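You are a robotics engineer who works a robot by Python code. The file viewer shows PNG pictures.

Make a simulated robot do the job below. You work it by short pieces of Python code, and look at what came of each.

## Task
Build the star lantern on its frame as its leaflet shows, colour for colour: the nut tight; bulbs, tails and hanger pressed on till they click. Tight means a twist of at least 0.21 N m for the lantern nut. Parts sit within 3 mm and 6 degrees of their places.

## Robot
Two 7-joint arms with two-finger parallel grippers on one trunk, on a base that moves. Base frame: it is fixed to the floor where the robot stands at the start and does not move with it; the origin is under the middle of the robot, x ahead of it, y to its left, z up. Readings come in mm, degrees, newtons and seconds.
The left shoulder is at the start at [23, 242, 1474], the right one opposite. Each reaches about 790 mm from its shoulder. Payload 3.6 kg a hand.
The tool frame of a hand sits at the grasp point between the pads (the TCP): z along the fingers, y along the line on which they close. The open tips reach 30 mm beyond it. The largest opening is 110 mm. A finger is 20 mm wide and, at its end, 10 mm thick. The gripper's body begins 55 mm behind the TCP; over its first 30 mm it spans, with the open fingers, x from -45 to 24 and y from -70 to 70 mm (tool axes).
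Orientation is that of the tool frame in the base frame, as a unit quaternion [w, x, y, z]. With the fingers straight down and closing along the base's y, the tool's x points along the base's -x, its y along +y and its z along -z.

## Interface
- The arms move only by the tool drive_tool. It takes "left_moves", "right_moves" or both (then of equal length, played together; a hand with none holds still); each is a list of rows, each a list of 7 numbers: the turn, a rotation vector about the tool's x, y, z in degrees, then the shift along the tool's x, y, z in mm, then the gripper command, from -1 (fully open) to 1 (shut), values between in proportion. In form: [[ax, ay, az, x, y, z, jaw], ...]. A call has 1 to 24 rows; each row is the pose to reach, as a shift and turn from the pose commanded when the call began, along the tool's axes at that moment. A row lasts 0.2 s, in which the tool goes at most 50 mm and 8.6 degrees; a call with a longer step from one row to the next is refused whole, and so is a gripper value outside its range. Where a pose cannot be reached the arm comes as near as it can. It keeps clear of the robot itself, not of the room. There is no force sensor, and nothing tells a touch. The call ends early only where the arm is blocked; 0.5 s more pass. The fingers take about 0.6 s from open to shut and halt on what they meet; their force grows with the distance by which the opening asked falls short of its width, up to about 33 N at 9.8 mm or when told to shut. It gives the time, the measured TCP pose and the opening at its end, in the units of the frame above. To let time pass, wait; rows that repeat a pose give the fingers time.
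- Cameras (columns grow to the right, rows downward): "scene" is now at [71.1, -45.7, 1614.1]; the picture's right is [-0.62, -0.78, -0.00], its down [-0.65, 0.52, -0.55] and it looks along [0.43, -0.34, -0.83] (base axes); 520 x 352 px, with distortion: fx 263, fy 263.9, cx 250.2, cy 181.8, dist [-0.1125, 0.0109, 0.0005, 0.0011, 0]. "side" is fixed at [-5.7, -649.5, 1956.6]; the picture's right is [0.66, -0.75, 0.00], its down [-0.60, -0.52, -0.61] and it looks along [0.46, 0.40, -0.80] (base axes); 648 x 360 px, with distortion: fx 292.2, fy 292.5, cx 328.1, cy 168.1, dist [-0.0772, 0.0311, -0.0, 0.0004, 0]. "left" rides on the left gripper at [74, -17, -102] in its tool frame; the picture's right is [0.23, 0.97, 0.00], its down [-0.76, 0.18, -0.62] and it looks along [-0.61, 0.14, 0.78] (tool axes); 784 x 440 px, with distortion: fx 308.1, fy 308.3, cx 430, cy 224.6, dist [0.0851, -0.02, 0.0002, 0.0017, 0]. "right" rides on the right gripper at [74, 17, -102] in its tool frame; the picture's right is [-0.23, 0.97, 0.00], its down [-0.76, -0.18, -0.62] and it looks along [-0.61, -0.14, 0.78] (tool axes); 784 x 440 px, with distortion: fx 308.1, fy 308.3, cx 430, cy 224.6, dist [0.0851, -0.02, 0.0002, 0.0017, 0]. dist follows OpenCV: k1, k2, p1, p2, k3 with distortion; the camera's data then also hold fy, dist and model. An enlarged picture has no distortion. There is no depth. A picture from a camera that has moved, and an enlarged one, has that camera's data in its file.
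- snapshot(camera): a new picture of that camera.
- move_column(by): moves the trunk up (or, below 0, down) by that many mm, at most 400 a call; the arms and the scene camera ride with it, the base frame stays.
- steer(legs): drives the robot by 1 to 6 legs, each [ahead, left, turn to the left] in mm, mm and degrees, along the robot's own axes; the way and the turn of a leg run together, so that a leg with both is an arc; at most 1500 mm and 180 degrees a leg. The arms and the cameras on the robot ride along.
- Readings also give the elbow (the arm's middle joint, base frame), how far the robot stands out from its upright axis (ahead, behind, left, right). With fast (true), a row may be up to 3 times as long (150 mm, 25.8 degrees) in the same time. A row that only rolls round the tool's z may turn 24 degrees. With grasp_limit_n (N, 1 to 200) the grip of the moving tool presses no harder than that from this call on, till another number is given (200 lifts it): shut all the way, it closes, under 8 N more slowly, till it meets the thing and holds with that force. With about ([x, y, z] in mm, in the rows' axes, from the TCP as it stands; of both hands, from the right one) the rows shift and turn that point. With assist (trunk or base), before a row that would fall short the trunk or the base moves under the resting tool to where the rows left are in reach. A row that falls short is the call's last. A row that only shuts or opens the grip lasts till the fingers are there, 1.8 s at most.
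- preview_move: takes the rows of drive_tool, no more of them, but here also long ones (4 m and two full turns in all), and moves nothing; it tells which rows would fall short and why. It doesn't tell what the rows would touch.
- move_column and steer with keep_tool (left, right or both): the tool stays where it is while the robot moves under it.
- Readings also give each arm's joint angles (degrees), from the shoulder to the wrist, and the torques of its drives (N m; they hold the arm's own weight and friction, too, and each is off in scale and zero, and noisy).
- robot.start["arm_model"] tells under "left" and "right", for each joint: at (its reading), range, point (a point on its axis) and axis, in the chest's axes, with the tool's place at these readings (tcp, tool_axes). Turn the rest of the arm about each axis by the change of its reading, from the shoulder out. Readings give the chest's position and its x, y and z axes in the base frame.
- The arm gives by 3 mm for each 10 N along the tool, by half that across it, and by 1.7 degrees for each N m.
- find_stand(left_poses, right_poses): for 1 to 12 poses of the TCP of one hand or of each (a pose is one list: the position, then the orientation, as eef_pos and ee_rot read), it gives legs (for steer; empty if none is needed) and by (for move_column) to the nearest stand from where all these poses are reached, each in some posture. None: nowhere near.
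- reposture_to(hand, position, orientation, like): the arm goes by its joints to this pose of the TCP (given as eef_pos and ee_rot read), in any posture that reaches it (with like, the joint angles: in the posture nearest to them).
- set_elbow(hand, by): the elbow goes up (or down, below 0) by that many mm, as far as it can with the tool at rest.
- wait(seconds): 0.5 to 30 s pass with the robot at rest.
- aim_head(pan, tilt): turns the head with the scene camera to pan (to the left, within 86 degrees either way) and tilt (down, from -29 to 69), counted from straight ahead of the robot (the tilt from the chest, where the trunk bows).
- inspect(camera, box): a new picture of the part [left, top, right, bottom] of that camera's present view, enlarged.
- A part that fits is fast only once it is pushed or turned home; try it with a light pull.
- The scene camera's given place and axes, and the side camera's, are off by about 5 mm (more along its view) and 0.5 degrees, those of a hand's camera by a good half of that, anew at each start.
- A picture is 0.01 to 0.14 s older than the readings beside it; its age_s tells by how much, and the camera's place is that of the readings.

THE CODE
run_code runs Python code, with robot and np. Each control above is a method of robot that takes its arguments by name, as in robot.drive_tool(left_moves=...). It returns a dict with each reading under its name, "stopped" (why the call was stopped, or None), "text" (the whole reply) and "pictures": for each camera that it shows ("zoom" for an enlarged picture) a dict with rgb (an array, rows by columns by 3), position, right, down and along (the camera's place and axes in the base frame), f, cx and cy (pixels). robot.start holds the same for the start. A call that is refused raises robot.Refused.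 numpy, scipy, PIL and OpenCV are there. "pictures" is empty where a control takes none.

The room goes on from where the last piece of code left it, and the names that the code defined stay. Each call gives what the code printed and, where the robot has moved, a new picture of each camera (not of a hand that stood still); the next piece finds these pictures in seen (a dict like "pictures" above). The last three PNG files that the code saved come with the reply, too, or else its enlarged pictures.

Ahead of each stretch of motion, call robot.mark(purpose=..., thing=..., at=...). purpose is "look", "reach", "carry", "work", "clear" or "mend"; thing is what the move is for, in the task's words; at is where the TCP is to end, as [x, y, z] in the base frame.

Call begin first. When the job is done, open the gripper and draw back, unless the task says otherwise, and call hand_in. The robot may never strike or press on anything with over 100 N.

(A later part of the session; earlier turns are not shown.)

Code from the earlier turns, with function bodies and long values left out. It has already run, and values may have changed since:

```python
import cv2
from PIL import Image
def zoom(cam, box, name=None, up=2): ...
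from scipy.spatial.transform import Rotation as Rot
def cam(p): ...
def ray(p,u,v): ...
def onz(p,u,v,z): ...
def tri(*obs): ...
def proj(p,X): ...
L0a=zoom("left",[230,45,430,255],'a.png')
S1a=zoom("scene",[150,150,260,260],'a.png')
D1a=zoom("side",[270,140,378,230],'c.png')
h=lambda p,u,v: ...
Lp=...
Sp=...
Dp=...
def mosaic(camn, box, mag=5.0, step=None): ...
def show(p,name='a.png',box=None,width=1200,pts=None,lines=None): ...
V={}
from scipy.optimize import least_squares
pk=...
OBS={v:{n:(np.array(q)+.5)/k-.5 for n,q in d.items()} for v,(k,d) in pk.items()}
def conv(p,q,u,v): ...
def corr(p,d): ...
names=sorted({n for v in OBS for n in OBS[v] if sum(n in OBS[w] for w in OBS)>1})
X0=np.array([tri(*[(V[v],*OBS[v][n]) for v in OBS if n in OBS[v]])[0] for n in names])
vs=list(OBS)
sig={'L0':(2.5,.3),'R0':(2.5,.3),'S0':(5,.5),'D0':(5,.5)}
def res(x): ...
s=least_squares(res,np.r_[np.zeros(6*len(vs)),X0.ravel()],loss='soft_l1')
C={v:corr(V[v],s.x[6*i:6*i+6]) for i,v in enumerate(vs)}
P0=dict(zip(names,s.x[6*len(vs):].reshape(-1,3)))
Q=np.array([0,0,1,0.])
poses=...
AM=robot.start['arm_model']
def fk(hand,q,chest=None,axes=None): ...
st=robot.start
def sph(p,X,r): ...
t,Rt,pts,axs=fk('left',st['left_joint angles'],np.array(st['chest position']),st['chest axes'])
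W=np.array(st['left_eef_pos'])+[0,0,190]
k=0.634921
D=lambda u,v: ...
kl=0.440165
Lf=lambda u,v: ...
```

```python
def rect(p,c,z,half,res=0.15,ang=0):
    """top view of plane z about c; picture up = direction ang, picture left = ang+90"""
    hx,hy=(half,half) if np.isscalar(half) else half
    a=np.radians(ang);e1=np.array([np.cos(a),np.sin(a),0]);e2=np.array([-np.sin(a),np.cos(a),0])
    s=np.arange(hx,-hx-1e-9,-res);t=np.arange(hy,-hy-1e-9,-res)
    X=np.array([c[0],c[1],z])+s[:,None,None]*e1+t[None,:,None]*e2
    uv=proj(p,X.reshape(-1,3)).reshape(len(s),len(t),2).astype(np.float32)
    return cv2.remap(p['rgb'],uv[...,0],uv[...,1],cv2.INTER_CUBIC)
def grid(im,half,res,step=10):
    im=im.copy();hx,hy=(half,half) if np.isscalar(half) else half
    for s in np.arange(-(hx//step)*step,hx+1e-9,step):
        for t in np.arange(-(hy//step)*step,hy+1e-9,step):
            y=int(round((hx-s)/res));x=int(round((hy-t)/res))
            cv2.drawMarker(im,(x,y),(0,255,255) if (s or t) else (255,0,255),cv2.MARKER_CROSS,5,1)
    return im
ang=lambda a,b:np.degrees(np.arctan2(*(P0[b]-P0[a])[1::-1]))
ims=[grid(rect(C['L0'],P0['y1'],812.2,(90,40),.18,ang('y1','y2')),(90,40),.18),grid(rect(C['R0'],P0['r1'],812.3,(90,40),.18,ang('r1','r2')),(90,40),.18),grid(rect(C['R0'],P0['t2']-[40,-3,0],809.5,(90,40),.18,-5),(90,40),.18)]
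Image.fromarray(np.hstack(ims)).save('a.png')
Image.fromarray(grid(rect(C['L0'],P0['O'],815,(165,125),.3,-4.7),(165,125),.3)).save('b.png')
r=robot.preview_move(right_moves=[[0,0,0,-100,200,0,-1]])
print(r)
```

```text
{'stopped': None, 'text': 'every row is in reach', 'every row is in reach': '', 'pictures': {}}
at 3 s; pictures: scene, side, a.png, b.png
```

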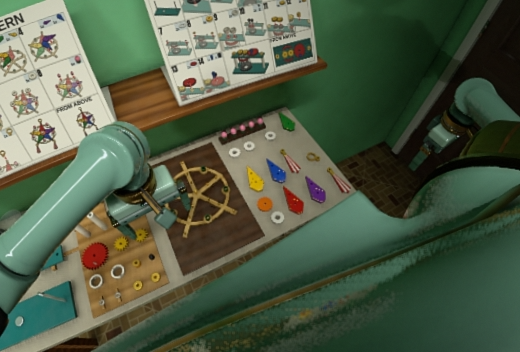

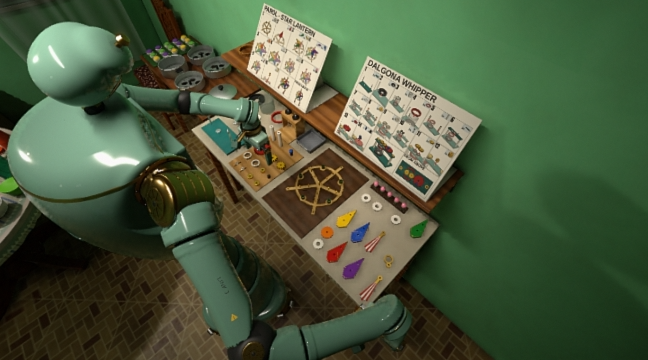

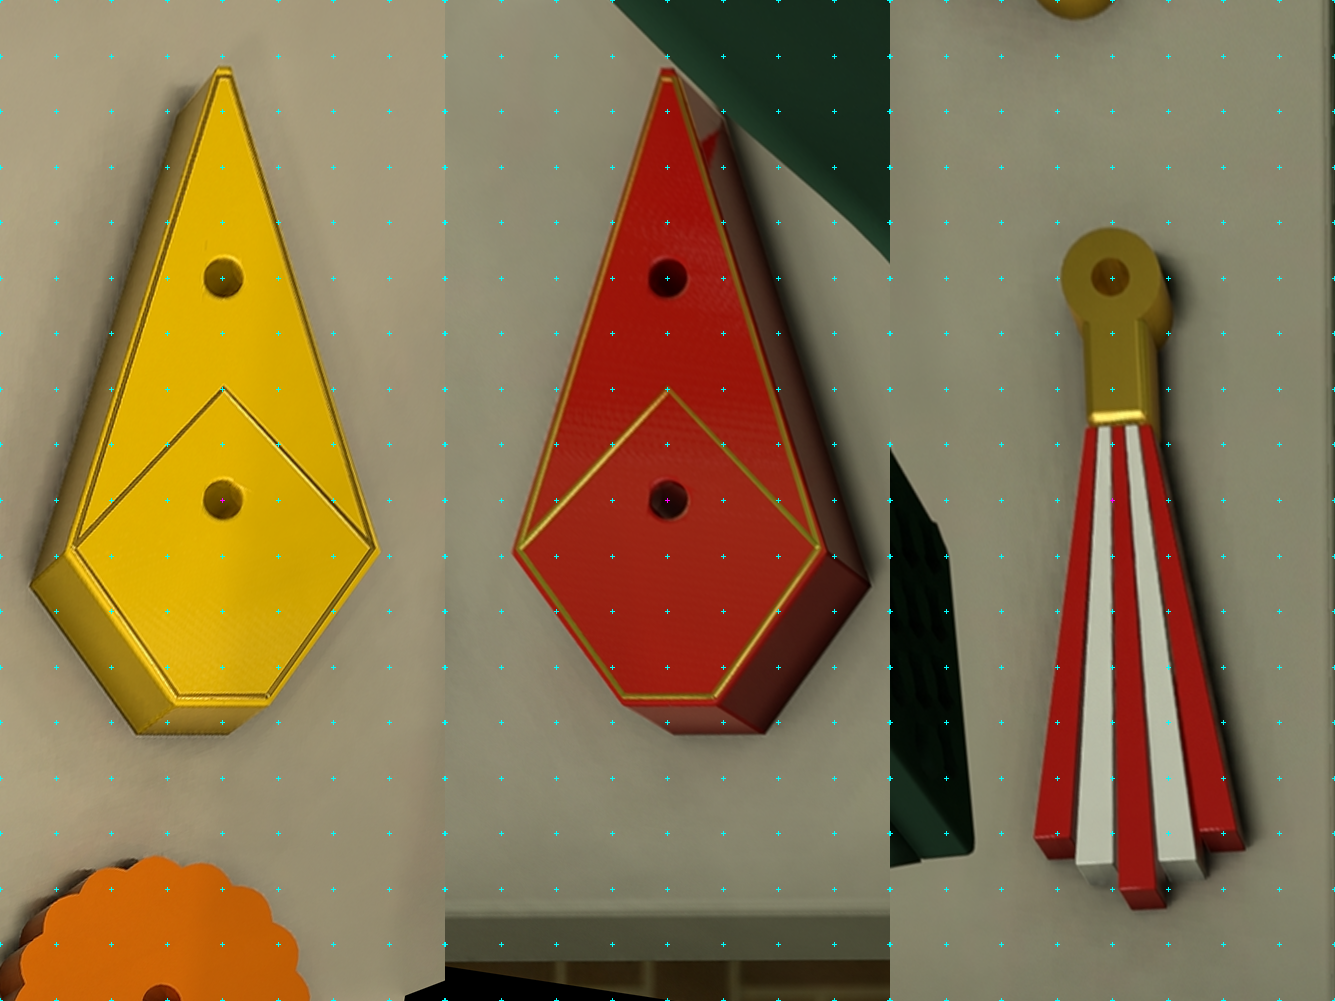

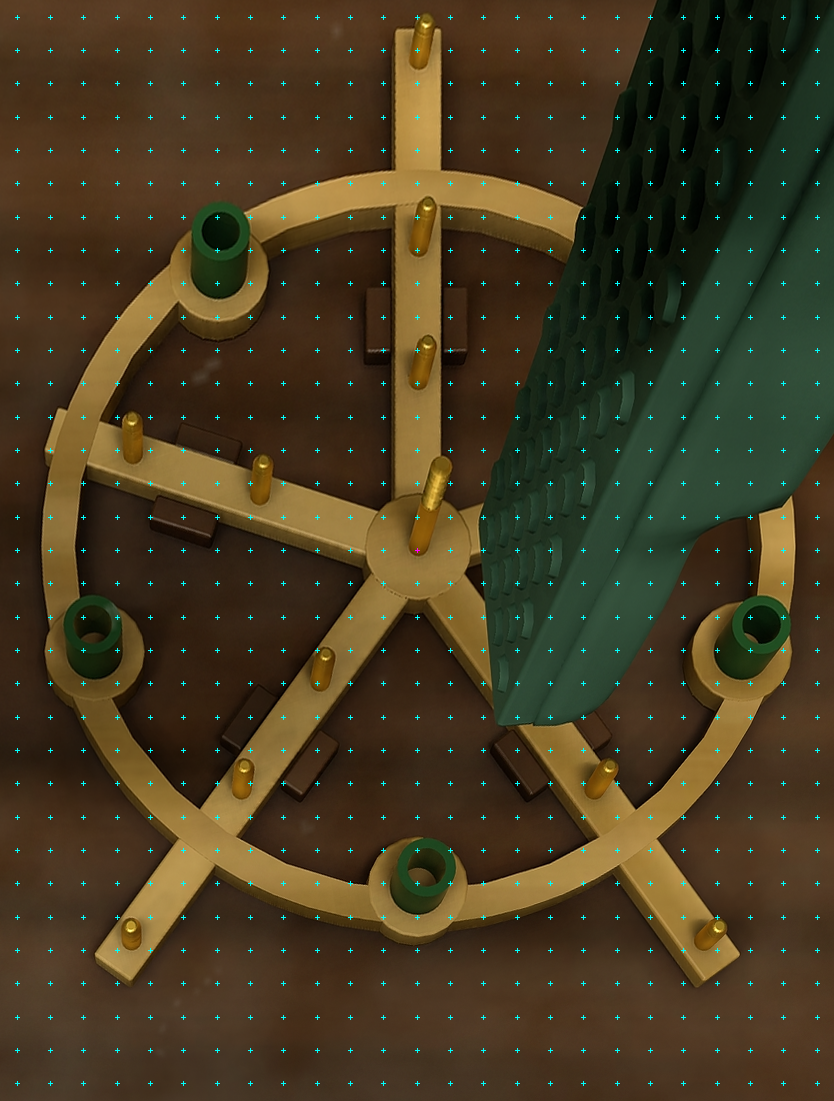

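```python
B=zoom('side',[0,60,420,360])
dD=s.x[18:24] if hasattr(s,'x') else None
Bc=corr(B,dD)
th=np.linspace(0,2*np.pi,60)
circ=lambda c,r:np.array(c)+r*np.c_[np.cos(th),np.sin(th),0*th]
lines=[proj(Bc,circ([0,0,z],r)) for z,r in((100,280),(500,150),(800,120),(1000,120))]
lines+=[proj(Bc,np.array([[0,0,0],[0,0,1500.]]))]
show(Bc,'a.png',width=1300,lines=lines)
k=0.604961
Sf=lambda u,v:(C['S0'],(u+.5)/k-.5,(v+.5)/k-.5)
for z in (1350,1400,1450,1480): print(z,onz(*Sf(1168,561),z),onz(*Sf(520,980),z),onz(Bc,*h(Bc,508,217)[1:],z))
```

```text
1350 [ 131.17 -224.61 1350.  ] [ 129.37   -3.84 1350.  ] [ 126.61   -9.48 1350.  ]
1400 [ 119.95 -188.47 1400.  ] [ 118.5   -10.51 1400.  ] [ 115.73  -62.29 1400.  ]
1450 [ 108.73 -152.33 1450.  ] [ 107.63  -17.18 1450.  ] [ 104.85 -115.09 1450.  ]
1480 [ 102.   -130.65 1480.  ] [ 101.1   -21.18 1480.  ] [  98.32 -146.78 1480.  ]
at 3 s; pictures: a.png
```

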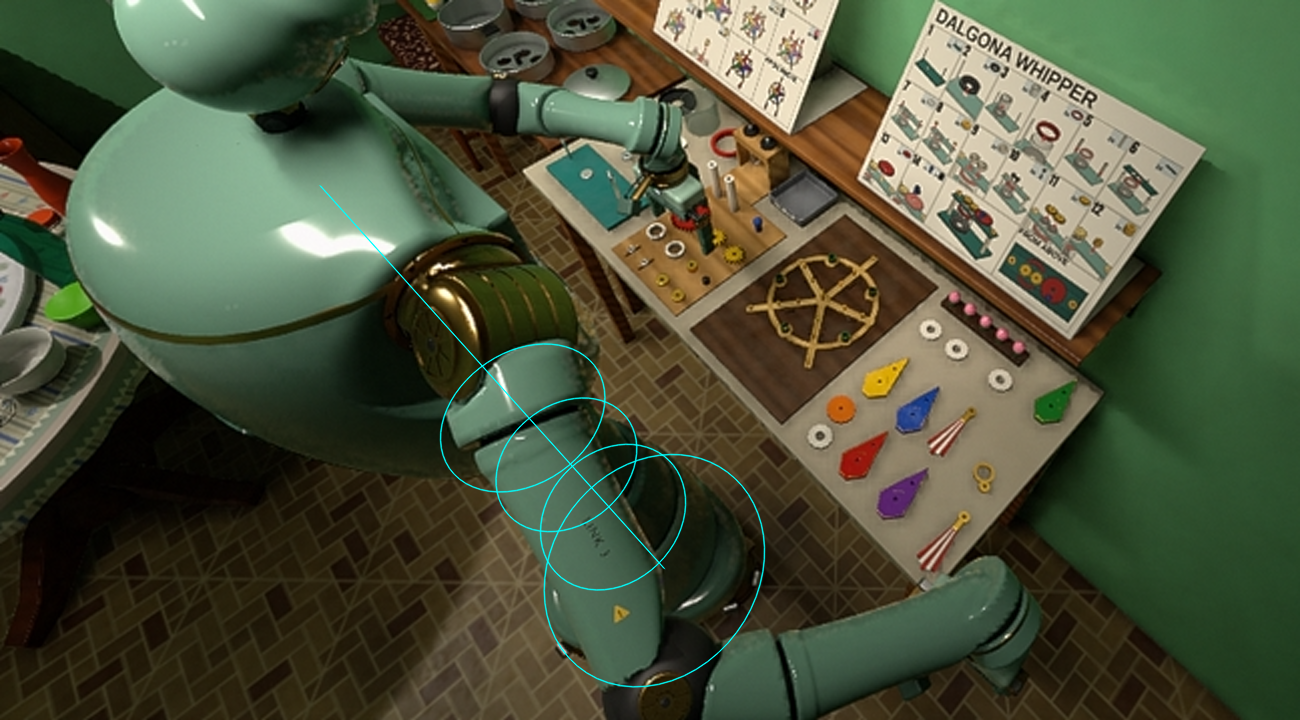

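```python
from scipy.spatial.transform import Slerp
ST={k:v for k,v in robot.start.items() if k not in('pictures','text','arm_model')}
LOG=[]
def upd(r):
    for k,v in r.items():
        if k not in('pictures','text'): ST[k]=v
    LOG.append(dict(ST))
    if r.get('stopped'): print('STOPPED:',r['stopped'])
    return r
def Rt_(yaw,lean=0,roll=0):
    return (Rot.from_euler('ZYX',[yaw,-lean,roll],degrees=True).as_matrix())@np.diag([-1.,1,-1])
def pose(hand):
    w,x,y,z=ST[hand+'_ee_rot']; return np.array(ST[hand+'_eef_pos'],float),Rot.from_quat([x,y,z,w]).as_matrix()
def ylr(R):
    e=Rot.from_matrix(R@np.diag([-1.,1,-1])).as_euler('ZYX',degrees=True); return np.array([e[0],-e[1],e[2]])
JAW={'left':-1.,'right':-1.}
jw=lambda w:float(np.clip(1-2*w/110.,-1,1))
def plan(hand,wps,v=40,w=8,blend=25,n=None,start=None,vend=None):
    """wps: (pos,(yaw,lean,roll),jaw); yaw is unwrapped against the present one. Gives poses, one per row."""
    p0,R0=start if start is not None else pose(hand)
    e0=ylr(R0); 
    if hand in YAW: e0[0]+=360*round((YAW[hand]-e0[0])/360)
    Pn=[np.r_[p0,e0,JAW[hand]]]
    for p,e,j in wps:
        e=Pn[-1][3:6] if e is None else np.r_[e,0,0][:3] if np.isscalar(e) else np.r_[e,0,0][:3]
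        Pn.append(np.r_[p,e,Pn[-1][6] if j is None else j])
    Pn=np.array(Pn)
    L=lambda a,b:max(np.linalg.norm(b[:3]-a[:3])/v,np.linalg.norm(b[3:6]-a[3:6])/w,1e-6)
    dense=[Pn[0]]
    for i in range(1,len(Pn)):
        if i<len(Pn)-1:
            a,b,c=Pn[i-1],Pn[i],Pn[i+1]
            la,lc=np.linalg.norm(b[:3]-a[:3]),np.linalg.norm(c[:3]-b[:3])
            A=b+(a-b)*min(.5,blend/max(la,1e-6));Cc=b+(c-b)*min(.5,blend/max(lc,1e-6))
            dense+=list(np.linspace(dense[-1],A,30)[1:])
            dense+=[(1-t)**2*A+2*t*(1-t)*b+t*t*Cc for t in np.linspace(0,1,20)[1:]]
        else: dense+=list(np.linspace(dense[-1],Pn[i],30)[1:])
    dense=np.array(dense); ds=np.array([L(a,b) for a,b in zip(dense[:-1],dense[1:])])
    sm=np.r_[0,np.cumsum(np.linalg.norm(np.diff(dense[:,:3],axis=0),axis=1))]
    mid=(sm[1:]+sm[:-1])/2
    slow=np.minimum(1,np.minimum(0.3+mid/70.,0.25+(sm[-1]-mid)/80.))
    ds=np.maximum(ds,np.diff(sm)/(v*slow))
    S=np.r_[0,np.cumsum(ds)]
    N=n or max(1,int(np.ceil(S[-1])))
    t=np.linspace(0,S[-1],N+1)[1:]
    return np.array([np.interp(t,S,dense[:,k]) for k in range(7)]).T
YAW={}
def torows(Q,base):
    p0,R0=base
    return [[*np.degrees(Rot.from_matrix(R0.T@Rt_(*q[3:6])).as_rotvec()),*(R0.T@(q[:3]-p0)),float(np.clip(q[6],-1,1))] for q in Q]
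def play(plans,**kw):
    base={hd:pose(hd) for hd in plans}; N=len(next(iter(plans.values())))
    nch=int(np.ceil(N/24)); cuts=np.linspace(0,N,nch+1).astype(int)
    for a,b in zip(cuts[:-1],cuts[1:]):
        args={hd+'_moves':[[float(x) for x in r] for r in torows(Q[a:b],base[hd])] for hd,Q in plans.items()}
        r=upd(robot.drive_tool(**args,**kw))
        for hd,Q in plans.items():
            base[hd]=(Q[b-1,:3],Rt_(*Q[b-1,3:6])); JAW[hd]=float(Q[b-1,6]); YAW[hd]=Q[b-1,3]
        if r.get('stopped'): break
    return r
def go(hand,wps,v=40,w=8,blend=25,**kw):
    return play({hand:plan(hand,wps,v,w,blend)},**kw)
def rep(hand='right'):
    p,R=pose(hand); print(hand,'t',ST['t'],'pos',p,'ylr',ylr(R),'w',ST[hand+'_grip_width'],'q',ST[hand+'_joint angles'],'elb',ST[hand+'_elbow'],'chest',ST['chest position'])
def prev(hand,wps,**kw):
    Q=plan(hand,wps,**kw); idx=np.unique(np.linspace(0,len(Q)-1,min(24,len(Q))).round().astype(int))
    return robot.preview_move(**{hand+'_moves':[[float(x) for x in r] for r in torows(Q[idx],pose(hand))]})['text']
wr=[([200,-440,950],-5,jw(70))]; wl=[([200,330,1090],0,-1),([110,470,960],0,-1)]
print(prev('right',wr));print(prev('left',wl))
```

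```text
every row is in reach
every row is in reach
at 3 s; pictures: scene, side
```

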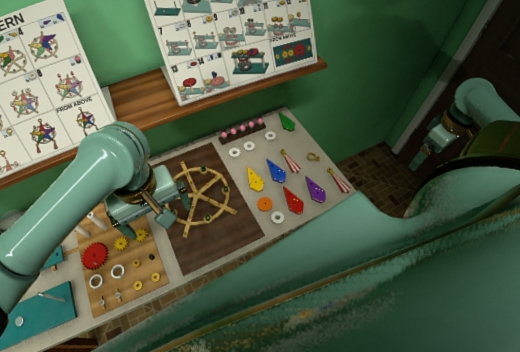

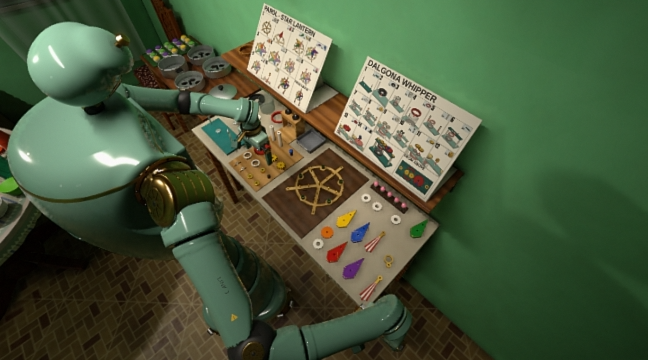

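```python
robot.mark(purpose="reach", thing="red star point", at=[200,-440,950])
Ql=plan('left',wl); Qr=plan('right',[([200,-440,950],-5,-1)],n=len(Ql))
r=play({'left':Ql,'right':Qr}); rep('left');rep('right')
def mount(r,hd):
    p,R=pose(hd); o,Rc=cam(r['pictures'][hd]); return R.T@(o-p),(R.T@Rc).T.ravel()
for hd in('left','right'): print(np.round(mount(r,hd)[0],2).tolist(),np.round(mount(r,hd)[1],4).tolist())
r=upd(robot.move_column(by=-300,keep_tool='both')); rep('left');rep('right')
print(r['text'])
```

```text
left t 7.1 pos [109.8 470.2 960. ] ylr [ 0.   -0.11  0.  ] w 109.8 q [-8.9, 84.6, -63.9, 106.9, 46.3, -32.0, 60.9] elb [26.6, 549.1, 1415.5] chest [3.4, 0.5, 1472.4]
right t 7.1 pos [ 200.4 -438.7  950.4] ylr [-5.04 -0.02  0.34] w 110.1 q [-28.1, 35.3, 7.5, 101.3, 62.4, -89.2, 31.8] elb [-73.7, -425.7, 1238.7] chest [3.4, 0.5, 1472.4]
Traceback (most recent call last):
  File "code18", line 6, in <module>
    for hd in('left','right'): print(np.round(mount(r,hd)[0],2).tolist(),np.round(mount(r,hd)[1],4).tolist())
                                              ~~~~~^^^^^^
  File "code18", line 5, in mount
    p,R=pose(hd); o,Rc=cam(r['pictures'][hd]); return R.T@(o-p),(R.T@Rc).T.ravel()
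                           ~~~~~~~~~~~~~^^^^
KeyError: 'left'
at 7 s; pictures: scene, right, left, side
```

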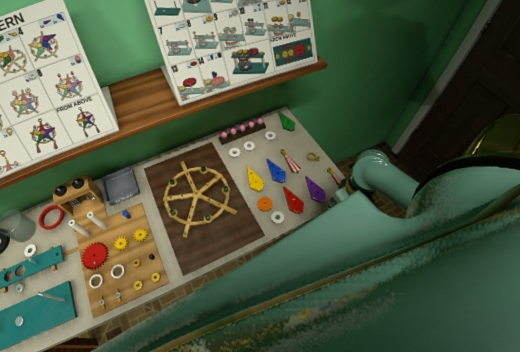

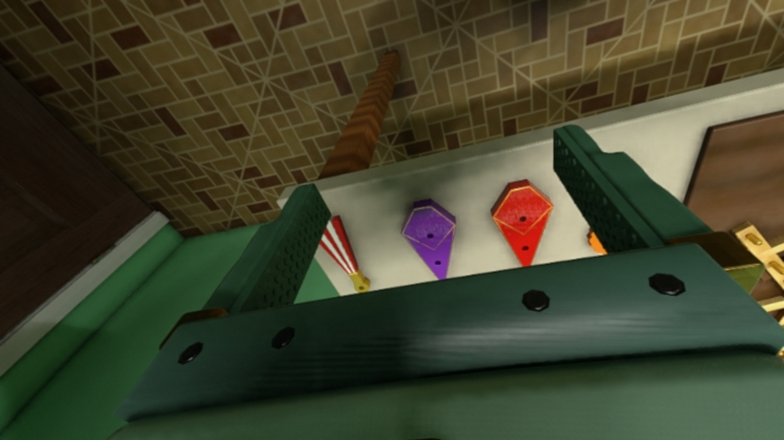

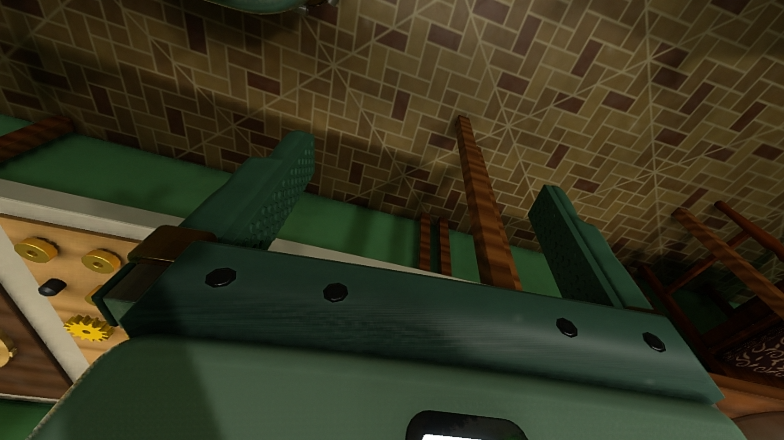

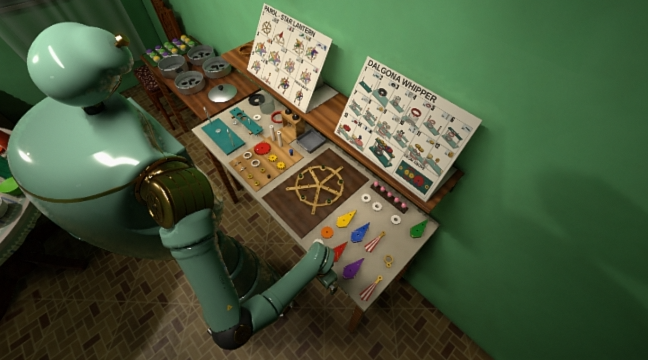

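```python
def mount(hd):
    p,R=pose(hd); o,Rc=cam(robot.snapshot(camera=hd)['pictures'][hd]); return R.T@(o-p),(R.T@Rc).T.ravel()
for hd in('left','right'):
    m=mount(hd);print(np.round(m[0],2).tolist(),np.round(m[1],4).tolist())
    p,R=np.array(st[hd+'_eef_pos']),Rot.from_quat(np.roll(st[hd+'_ee_rot'],-1)).as_matrix(); o,Rc=cam(st['pictures'][hd]); print(np.round(R.T@(o-p),2).tolist(),np.round((R.T@Rc).T.ravel(),4).tolist())
def view(name,camn,box,mag=5):
    V[name]=mosaic(camn,box,mag); V[name]['read']=dict(ST); return V[name]
view('S1','scene',[0,150,250,340],6)
view('D1','side',[195,85,355,215],6)
view('R1','right',[320,165,620,300],5)
show(V['S1'],'a.png',width=1200)
r=upd(robot.move_column(by=-300,keep_tool='both')); rep('left');rep('right')
print(r['text'])
```

```text
[73.61, -17.8, -102.55] [0.2278, 0.9737, -0.0009, -0.7603, 0.1772, -0.625, -0.6085, 0.1431, 0.7807]
[75.8, -17.6, -101.8] [0.2276, 0.9738, -0.0005, -0.7625, 0.1778, -0.622, -0.6056, 0.1419, 0.7829]
[74.91, 16.48, -100.38] [-0.2277, 0.9737, -0.0, -0.7604, -0.1779, -0.6245, -0.608, -0.1422, 0.781]
[71.53, 15.95, -101.43] [-0.2247, 0.9745, 0.0001, -0.7624, -0.1756, -0.6229, -0.607, -0.14, 0.7823]
left t 11.0 pos [109.5 471.  960.2] ylr [ 0. -0.  0.] w 109.8 q [-0.6, 133.5, -73.7, 141.5, 38.0, -11.4, 69.3] elb [84.3, 482.7, 1437.8] chest [35.4, -0.6, 1248.0]
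right t 11.0 pos [ 199.8 -439.8  950.1] ylr [-5.04 -0.01  0.23] w 110.1 q [-51.3, 51.2, 46.1, 138.7, 103.0, -115.6, 60.3] elb [-83.1, -500.0, 1132.5] chest [35.4, -0.6, 1248.0]
t: 11.0
left_eef_pos: [109.5, 471.0, 960.2]
left_ee_rot: [0.0, 0.0, 1.0, 0.0]
left_grip_width: 109.8
left_joint angles: [-0.6, 133.5, -73.7, 141.5, 38.0, -11.4, 69.3]
left_joint torques: [0.69, 10.41, 1.18, -0.01, 0.06, -0.1, 0.09]
left_elbow: [84.3, 482.7, 1437.8]
left hand out of reach, approached as far as the arm can: row 1
right_eef_pos: [199.8, -439.8, 950.1]
right_ee_rot: [0.0, 0.044, 0.999, 0.002]
right_grip_width: 110.1
right_joint angles: [-51.3, 51.2, 46.1, 138.7, 103.0, -115.6, 60.3]
right_joint torques: [-0.28, 6.11, 5.4, 1.89, -0.05, 0.1, 0.01]
right_elbow: [-83.1, -500.0, 1132.5]
trunk travel left (down, up): [-361.0, 402.0]
robot x, y, heading: [-2.3, -0.6, -0.1]
stands out: [258.0, 279.0, 556.0, 570.0]
chest position: [35.4, -0.6, 1248.0]
chest axes: [[0.9952, 0.0, -0.098], [0.0, 1.0, -0.0001], [0.098, 0.0001, 0.9952]]
head pan, tilt: [-31.9, 58.1]
at 11 s; pictures: scene, side, a.png
```

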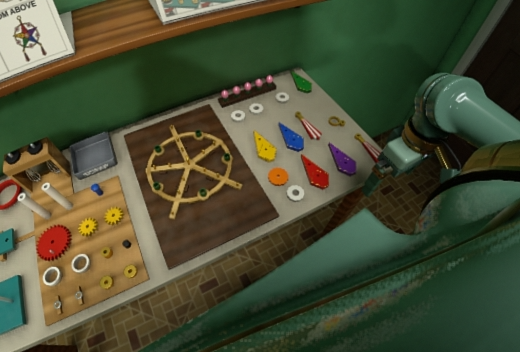

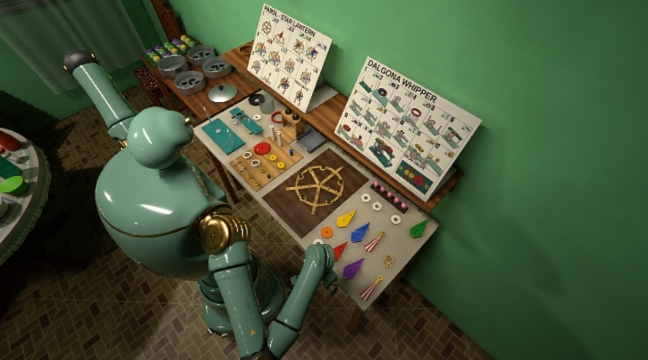

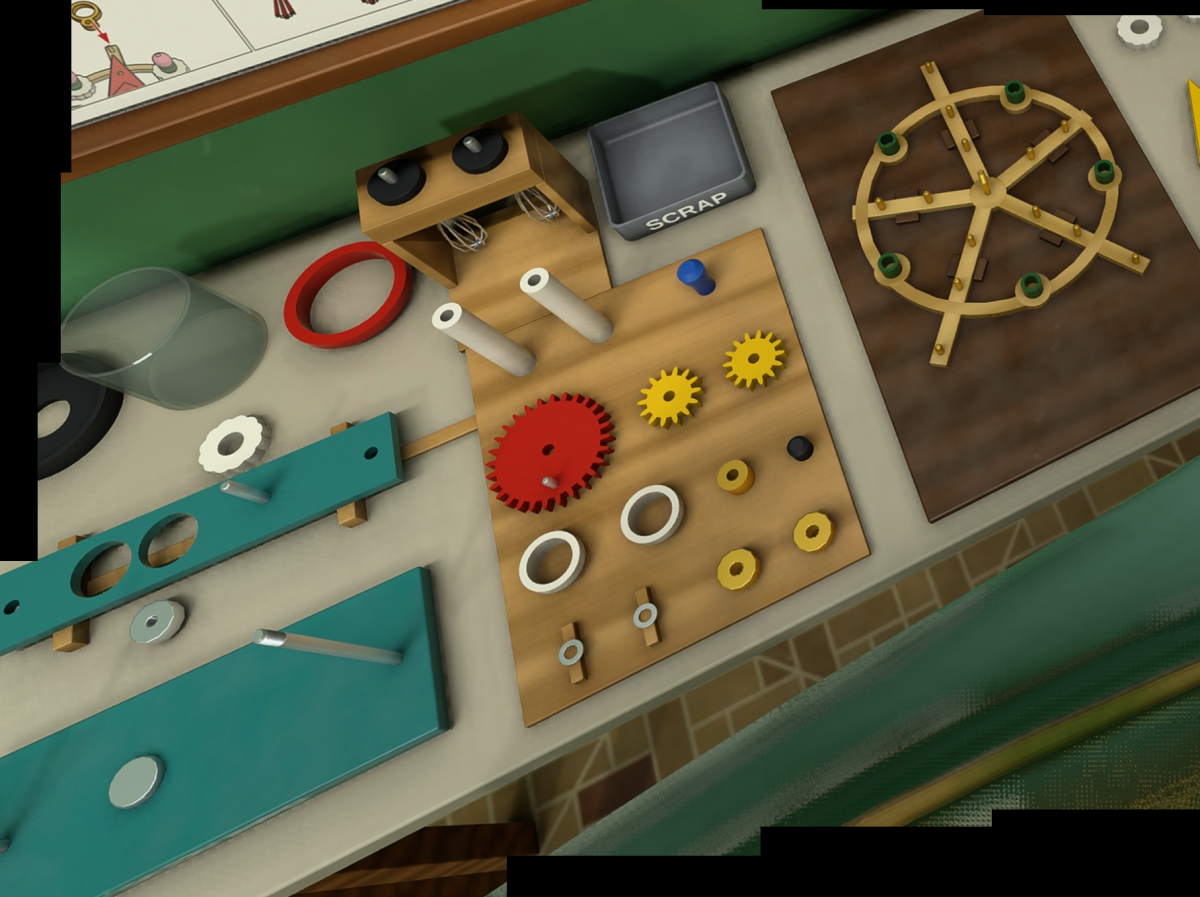

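```python
B=zoom('side',[90,120,360,360]); Bc=corr(B,dD)
lines=[proj(Bc,circ([0,0,z],r)) for z,r in((800,120),)]+[proj(Bc,np.array([[0,0,0],[0,0,1300.]]))]
show(Bc,'a.png',width=1300,lines=lines)
def ik(hand,p,R,chest,axes,q0,elz=None,it=60):
    q=np.array(q0,float);lo,hi=np.array(AM[hand]['range']).T
    def f(q):
        t,Rt,pts,_=fk(hand,q,np.array(chest),axes)
        o=[t-p,np.degrees(Rot.from_matrix(Rt@R.T).as_rotvec())*3,(q-q0)*0.003]
        if elz is not None:o.append([(pts[3,2]-elz)*0.05])
        return np.concatenate(o)
    s=least_squares(f,np.clip(q,lo+.1,hi-.1),bounds=(lo,hi),max_nfev=it)
    t,Rt,pts,_=fk(hand,s.x,np.array(chest),axes)
    return s.x,np.linalg.norm(s.fun[:6]),pts[3]
def chestax(b):
    return Rot.from_euler('Y',b,degrees=True).as_matrix().T
for ch,b in(([195,-40,1175],8),([185,-60,1248],5.6)):
  print(ch)
  for nm,p,yw in(('red',[345,-390,832],-5),('A',[604,-126,850],-5),('yel',[488,-324,832],-7),('B',[564,-60,850],67),('green',[655,-592,832],-6),('C',[490,-78,850],139),('D',[483,-154,850],-149),('ros4',[322,-310,832],0),('bulb1',[704,-325,850],0),('bulb5',[691,-482,850],0),('hanger',[685,-132,850],0),('tailC',[428,-25,850],0),('tail2',[377,-585,832],0)):
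    q,e,el=ik('right',np.array(p,float),Rt_(yw),ch,chestax(b),ST['right_joint angles'],1050)
    print(nm,q.round(0),round(e,1),el.round(0))
```

```text
[195, -40, 1175]
red [ -42.   58.   18.  144.   85. -106.   75.] 11.4 [ 112. -551. 1050.]
A [  72.   25.  -81.   98.  102. -110.  111.] 0.0 [ 482. -388. 1050.]
yel [  41.   65.  -57.  128.   94. -106.   98.] 0.0 [ 313. -552. 1050.]
B [  74.   16.  -86.   99.  102. -110.   50.] 0.0 [ 497. -341. 1050.]
green [-66. 136.   9.  60. 164. -52.  -0.] 7.8 [ 440. -496. 1207.]
C [  74.   21.  -92.  116.  101. -110.   -8.] 0.0 [ 490. -367. 1050.]
D [ -11.  -23.  -14.  135.   16. -124.  172.] 75.0 [ 148. -153.  895.]
ros4 [   3.   70.  -39.  144.   85. -104.   95.] 43.3 [ 227. -568. 1047.]
bulb1 [  67.   38.  -63.   76.  101. -110.   67.] 0.0 [ 445. -454. 1050.]
bulb5 [-66. 141.  23.  67. 149. -57.  17.] 0.2 [ 461. -470. 1215.]
hanger [  73.   18.  -75.   75.  101. -110.   90.] 0.0 [ 495. -350. 1050.]
tailC [  76.   10.  -98.  118.  101. -110.  146.] 0.0 [ 502. -305. 1050.]
tail2 [ -44.   53.   44.  114.   98. -105.   30.] 0.0 [  92. -542. 1050.]
[185, -60, 1248]
red [ -33.   43.    1.  136.   68. -108.   69.] 0.0 [  85. -514. 1050.]
A [  54.   17.  -69.   85.   86. -112.  102.] 0.0 [ 440. -364. 1050.]
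yel [  23.   51.  -47.  117.   81. -107.   91.] 0.0 [ 288. -531. 1050.]
B [  55.    9.  -76.   86.   87. -112.   40.] 0.0 [ 448. -325. 1050.]
green [  47.   24.   22.   42.   37. -108.    9.] 0.0 [ 412. -439. 1055.]
C [  55.   17.  -85.  104.   87. -112.  -18.] 0.0 [ 441. -363. 1050.]
D [ -11.  -23.  -10.  121.   17. -115.  172.] 57.8 [ 153. -175.  964.]
ros4 [ -18.   52.  -31.  142.   59. -109.   90.] 0.0 [ 146. -538. 1050.]
bulb1 [  49.   23.  -38.   64.   77. -113.   57.] 0.0 [ 426. -404. 1050.]
bulb5 [  45.   28.  -14.   55.   68. -114.   32.] 0.0 [ 405. -441. 1050.]
hanger [  53.    4.  -49.   60.   73. -113.   76.] 0.0 [ 449. -299. 1050.]
tailC [  57.    8.  -94.  105.   87. -112.  135.] 0.0 [ 448. -313. 1050.]
tail2 [ -30.   42.   30.  108.   84. -107.   25.] 0.0 [  96. -520. 1050.]
at 11 s; pictures: a.png
```

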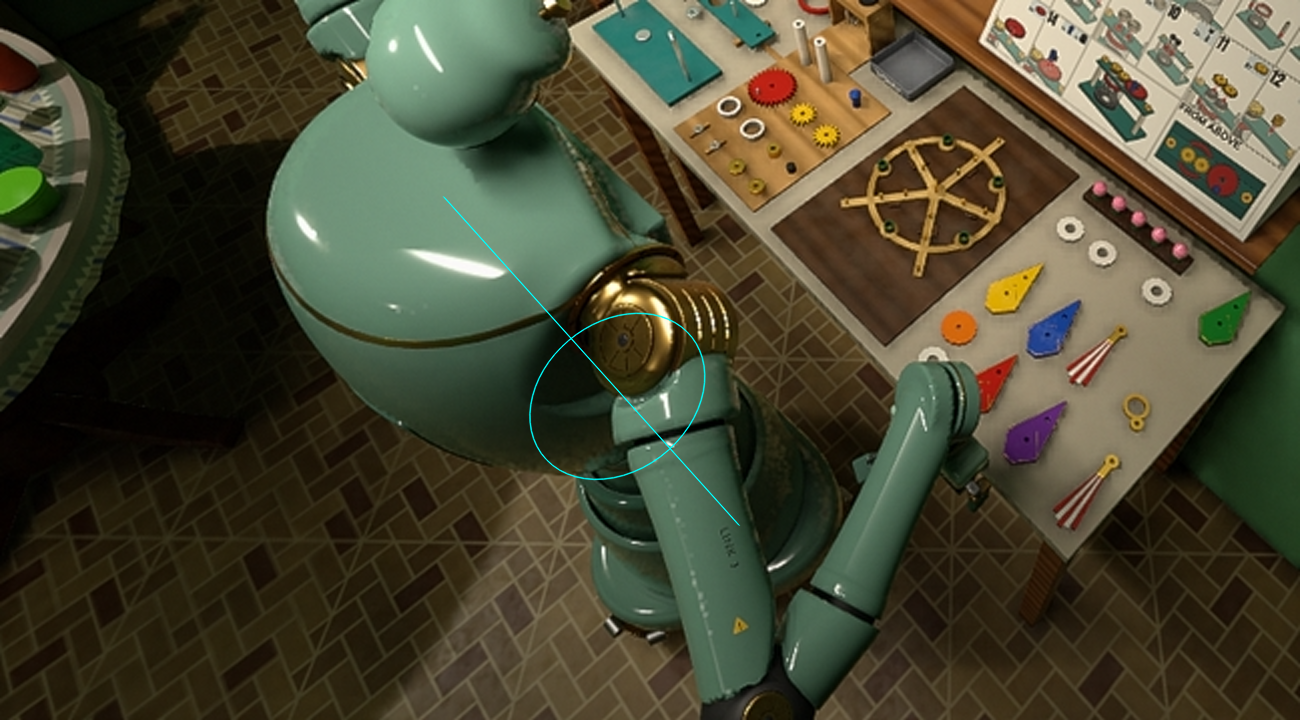

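```python
view('R2','right',[320,165,620,300],5)
robot.mark(purpose="reach", thing="red star point", at=[312,-489,950])
r=upd(robot.steer(legs=[[112,-49,0]])); rep('left');rep('right')
print(r['text'])
m=mount('right');print(np.round(m[0],2).tolist(),np.round(m[1],4).tolist())
```

```text
left t 12.8 pos [220.2 420.2 959.8] ylr [ 0.11 -0.    0.  ] w 109.8 q [-0.7, 133.4, -73.6, 141.5, 38.1, -11.5, 69.3] elb [198.1, 435.9, 1438.4] chest [145.7, -50.7, 1248.6]
right t 12.8 pos [ 311.6 -489.7  950.9] ylr [-4.93 -0.01  0.23] w 110.1 q [-51.3, 51.2, 46.0, 138.7, 102.9, -115.5, 60.3] elb [30.7, -547.7, 1133.5] chest [145.7, -50.7, 1248.6]
t: 12.8
left_eef_pos: [220.2, 420.2, 959.8]
left_ee_rot: [0.0, -0.001, 1.0, 0.0]
left_grip_width: 109.8
left_joint angles: [-0.7, 133.4, -73.6, 141.5, 38.1, -11.5, 69.3]
left_joint torques: [1.5, 10.36, 0.89, 0.15, -0.04, 0.01, 0.04]
left_elbow: [198.1, 435.9, 1438.4]
right_eef_pos: [311.6, -489.7, 950.9]
right_ee_rot: [0.0, 0.043, 0.999, 0.002]
right_grip_width: 110.1
right_joint angles: [-51.3, 51.2, 46.0, 138.7, 102.9, -115.5, 60.3]
right_joint torques: [-0.29, 5.32, 5.48, 2.48, -0.04, 0.04, -0.01]
right_elbow: [30.7, -547.7, 1133.5]
trunk travel left (down, up): [-361.0, 402.0]
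robot x, y, heading: [111.5, -49.7, -0.1]
stands out: [258.0, 300.0, 556.0, 570.0]
chest position: [145.7, -50.7, 1248.6]
chest axes: [[0.9953, 0.0014, -0.0973], [-0.0015, 1.0, -0.0005], [0.0973, 0.0007, 0.9953]]
head pan, tilt: [-31.9, 58.1]
[72.22, 17.16, -101.32] [-0.228, 0.9737, -0.0001, -0.7613, -0.1783, -0.6233, -0.607, -0.1421, 0.782]
at 13 s; pictures: scene, right, left, side, 163_zoom.png, 164_zoom.png, 165_zoom.png
```

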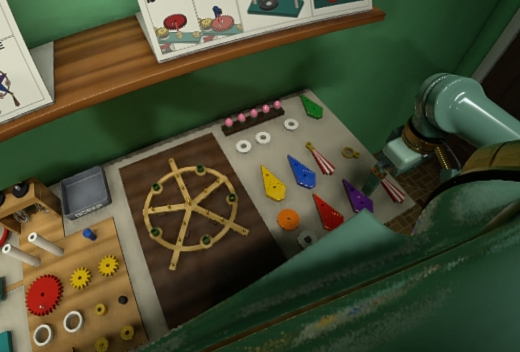

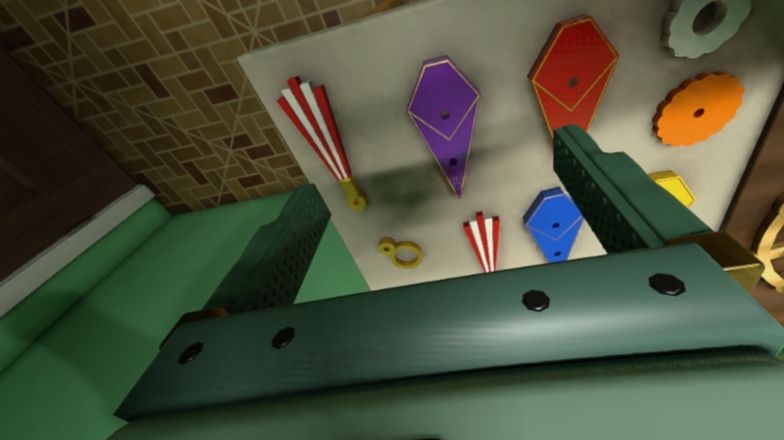

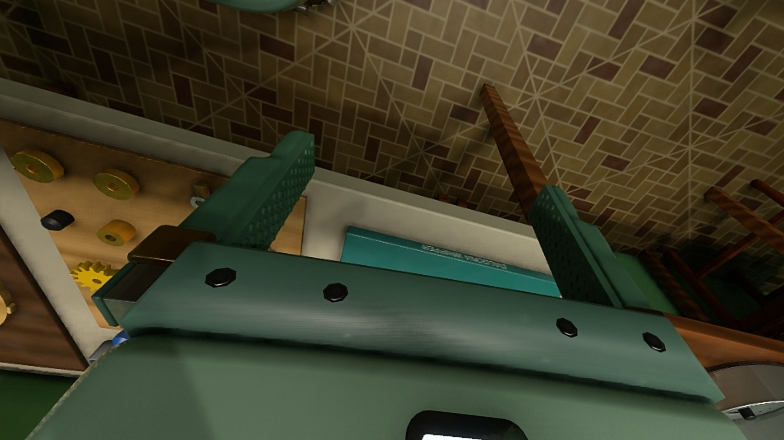

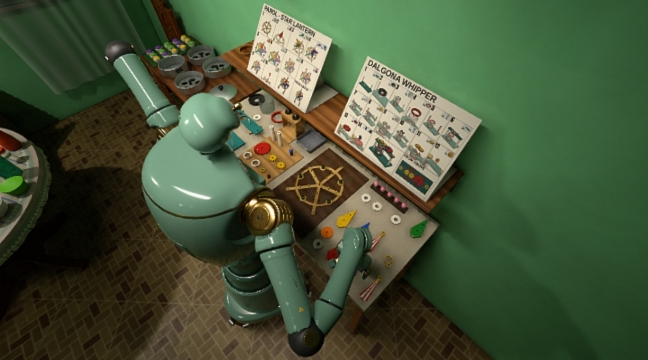

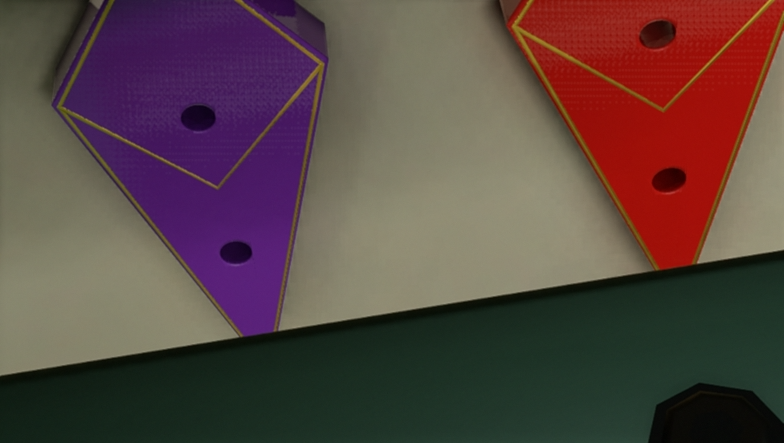

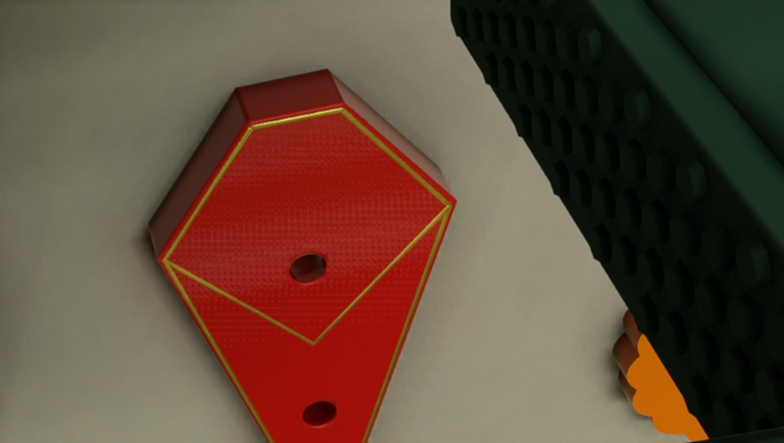

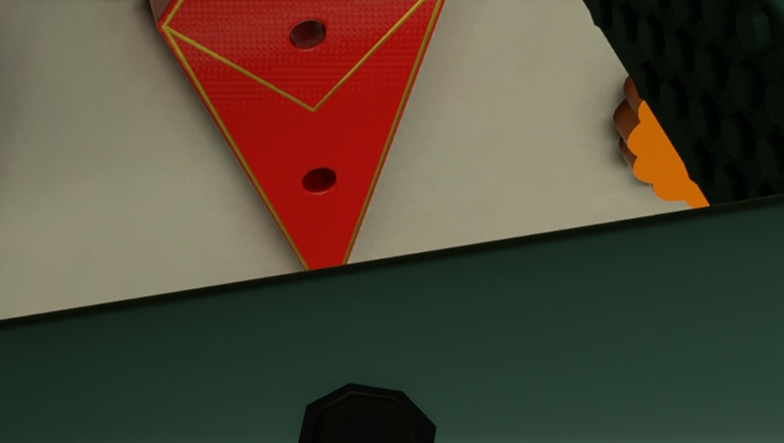

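```python
def dummy():
    Image.fromarray(np.zeros((8,8,3),np.uint8)).save('z.png')
view('R3','right',[200,0,784,300],5)
view('S2','scene',[115,80,420,290],6)
def nomM(hd):
    sg=1 if hd=='right' else -1
    rt=np.array([-0.2275*sg,0.9738,0]);al=np.array([-0.6071,-0.1418*sg,0.7819]);rt/=np.linalg.norm(rt);al-=rt*(al@rt);al/=np.linalg.norm(al)
    return np.array([74,17*sg,-102.]),np.c_[rt,np.cross(al,rt),al]
MC={'right':np.zeros(6),'left':np.zeros(6)}
def toolcam(p,d=None):
    hd=p['cam'];o,R=nomM(hd);q=dict(p);q.update(position=o,right=R[:,0],down=R[:,1],along=R[:,2]);return corr(q,MC[hd] if d is None else d)
T=toolcam(V['R3'])
pad=lambda y:np.array([[10,y,-40],[10,y,30],[-10,y,30],[-10,y,-40.]])
ls=[proj(T,pad(y)) for y in(55,-55)]
c=proj(T,[0,55,15])[0]; print(show(T,'a.png',[c[0]-250,c[1]-300,c[0]+550,c[1]+450],900,lines=ls))
c=proj(T,[0,-55,15])[0]; print(show(T,'b.png',[c[0]-500,c[1]-300,c[0]+300,c[1]+450],900,lines=ls))
```

```text
(1493, 504, 1.125)
(51, 739, 1.125)
at 13 s; pictures: a.png, b.png
```

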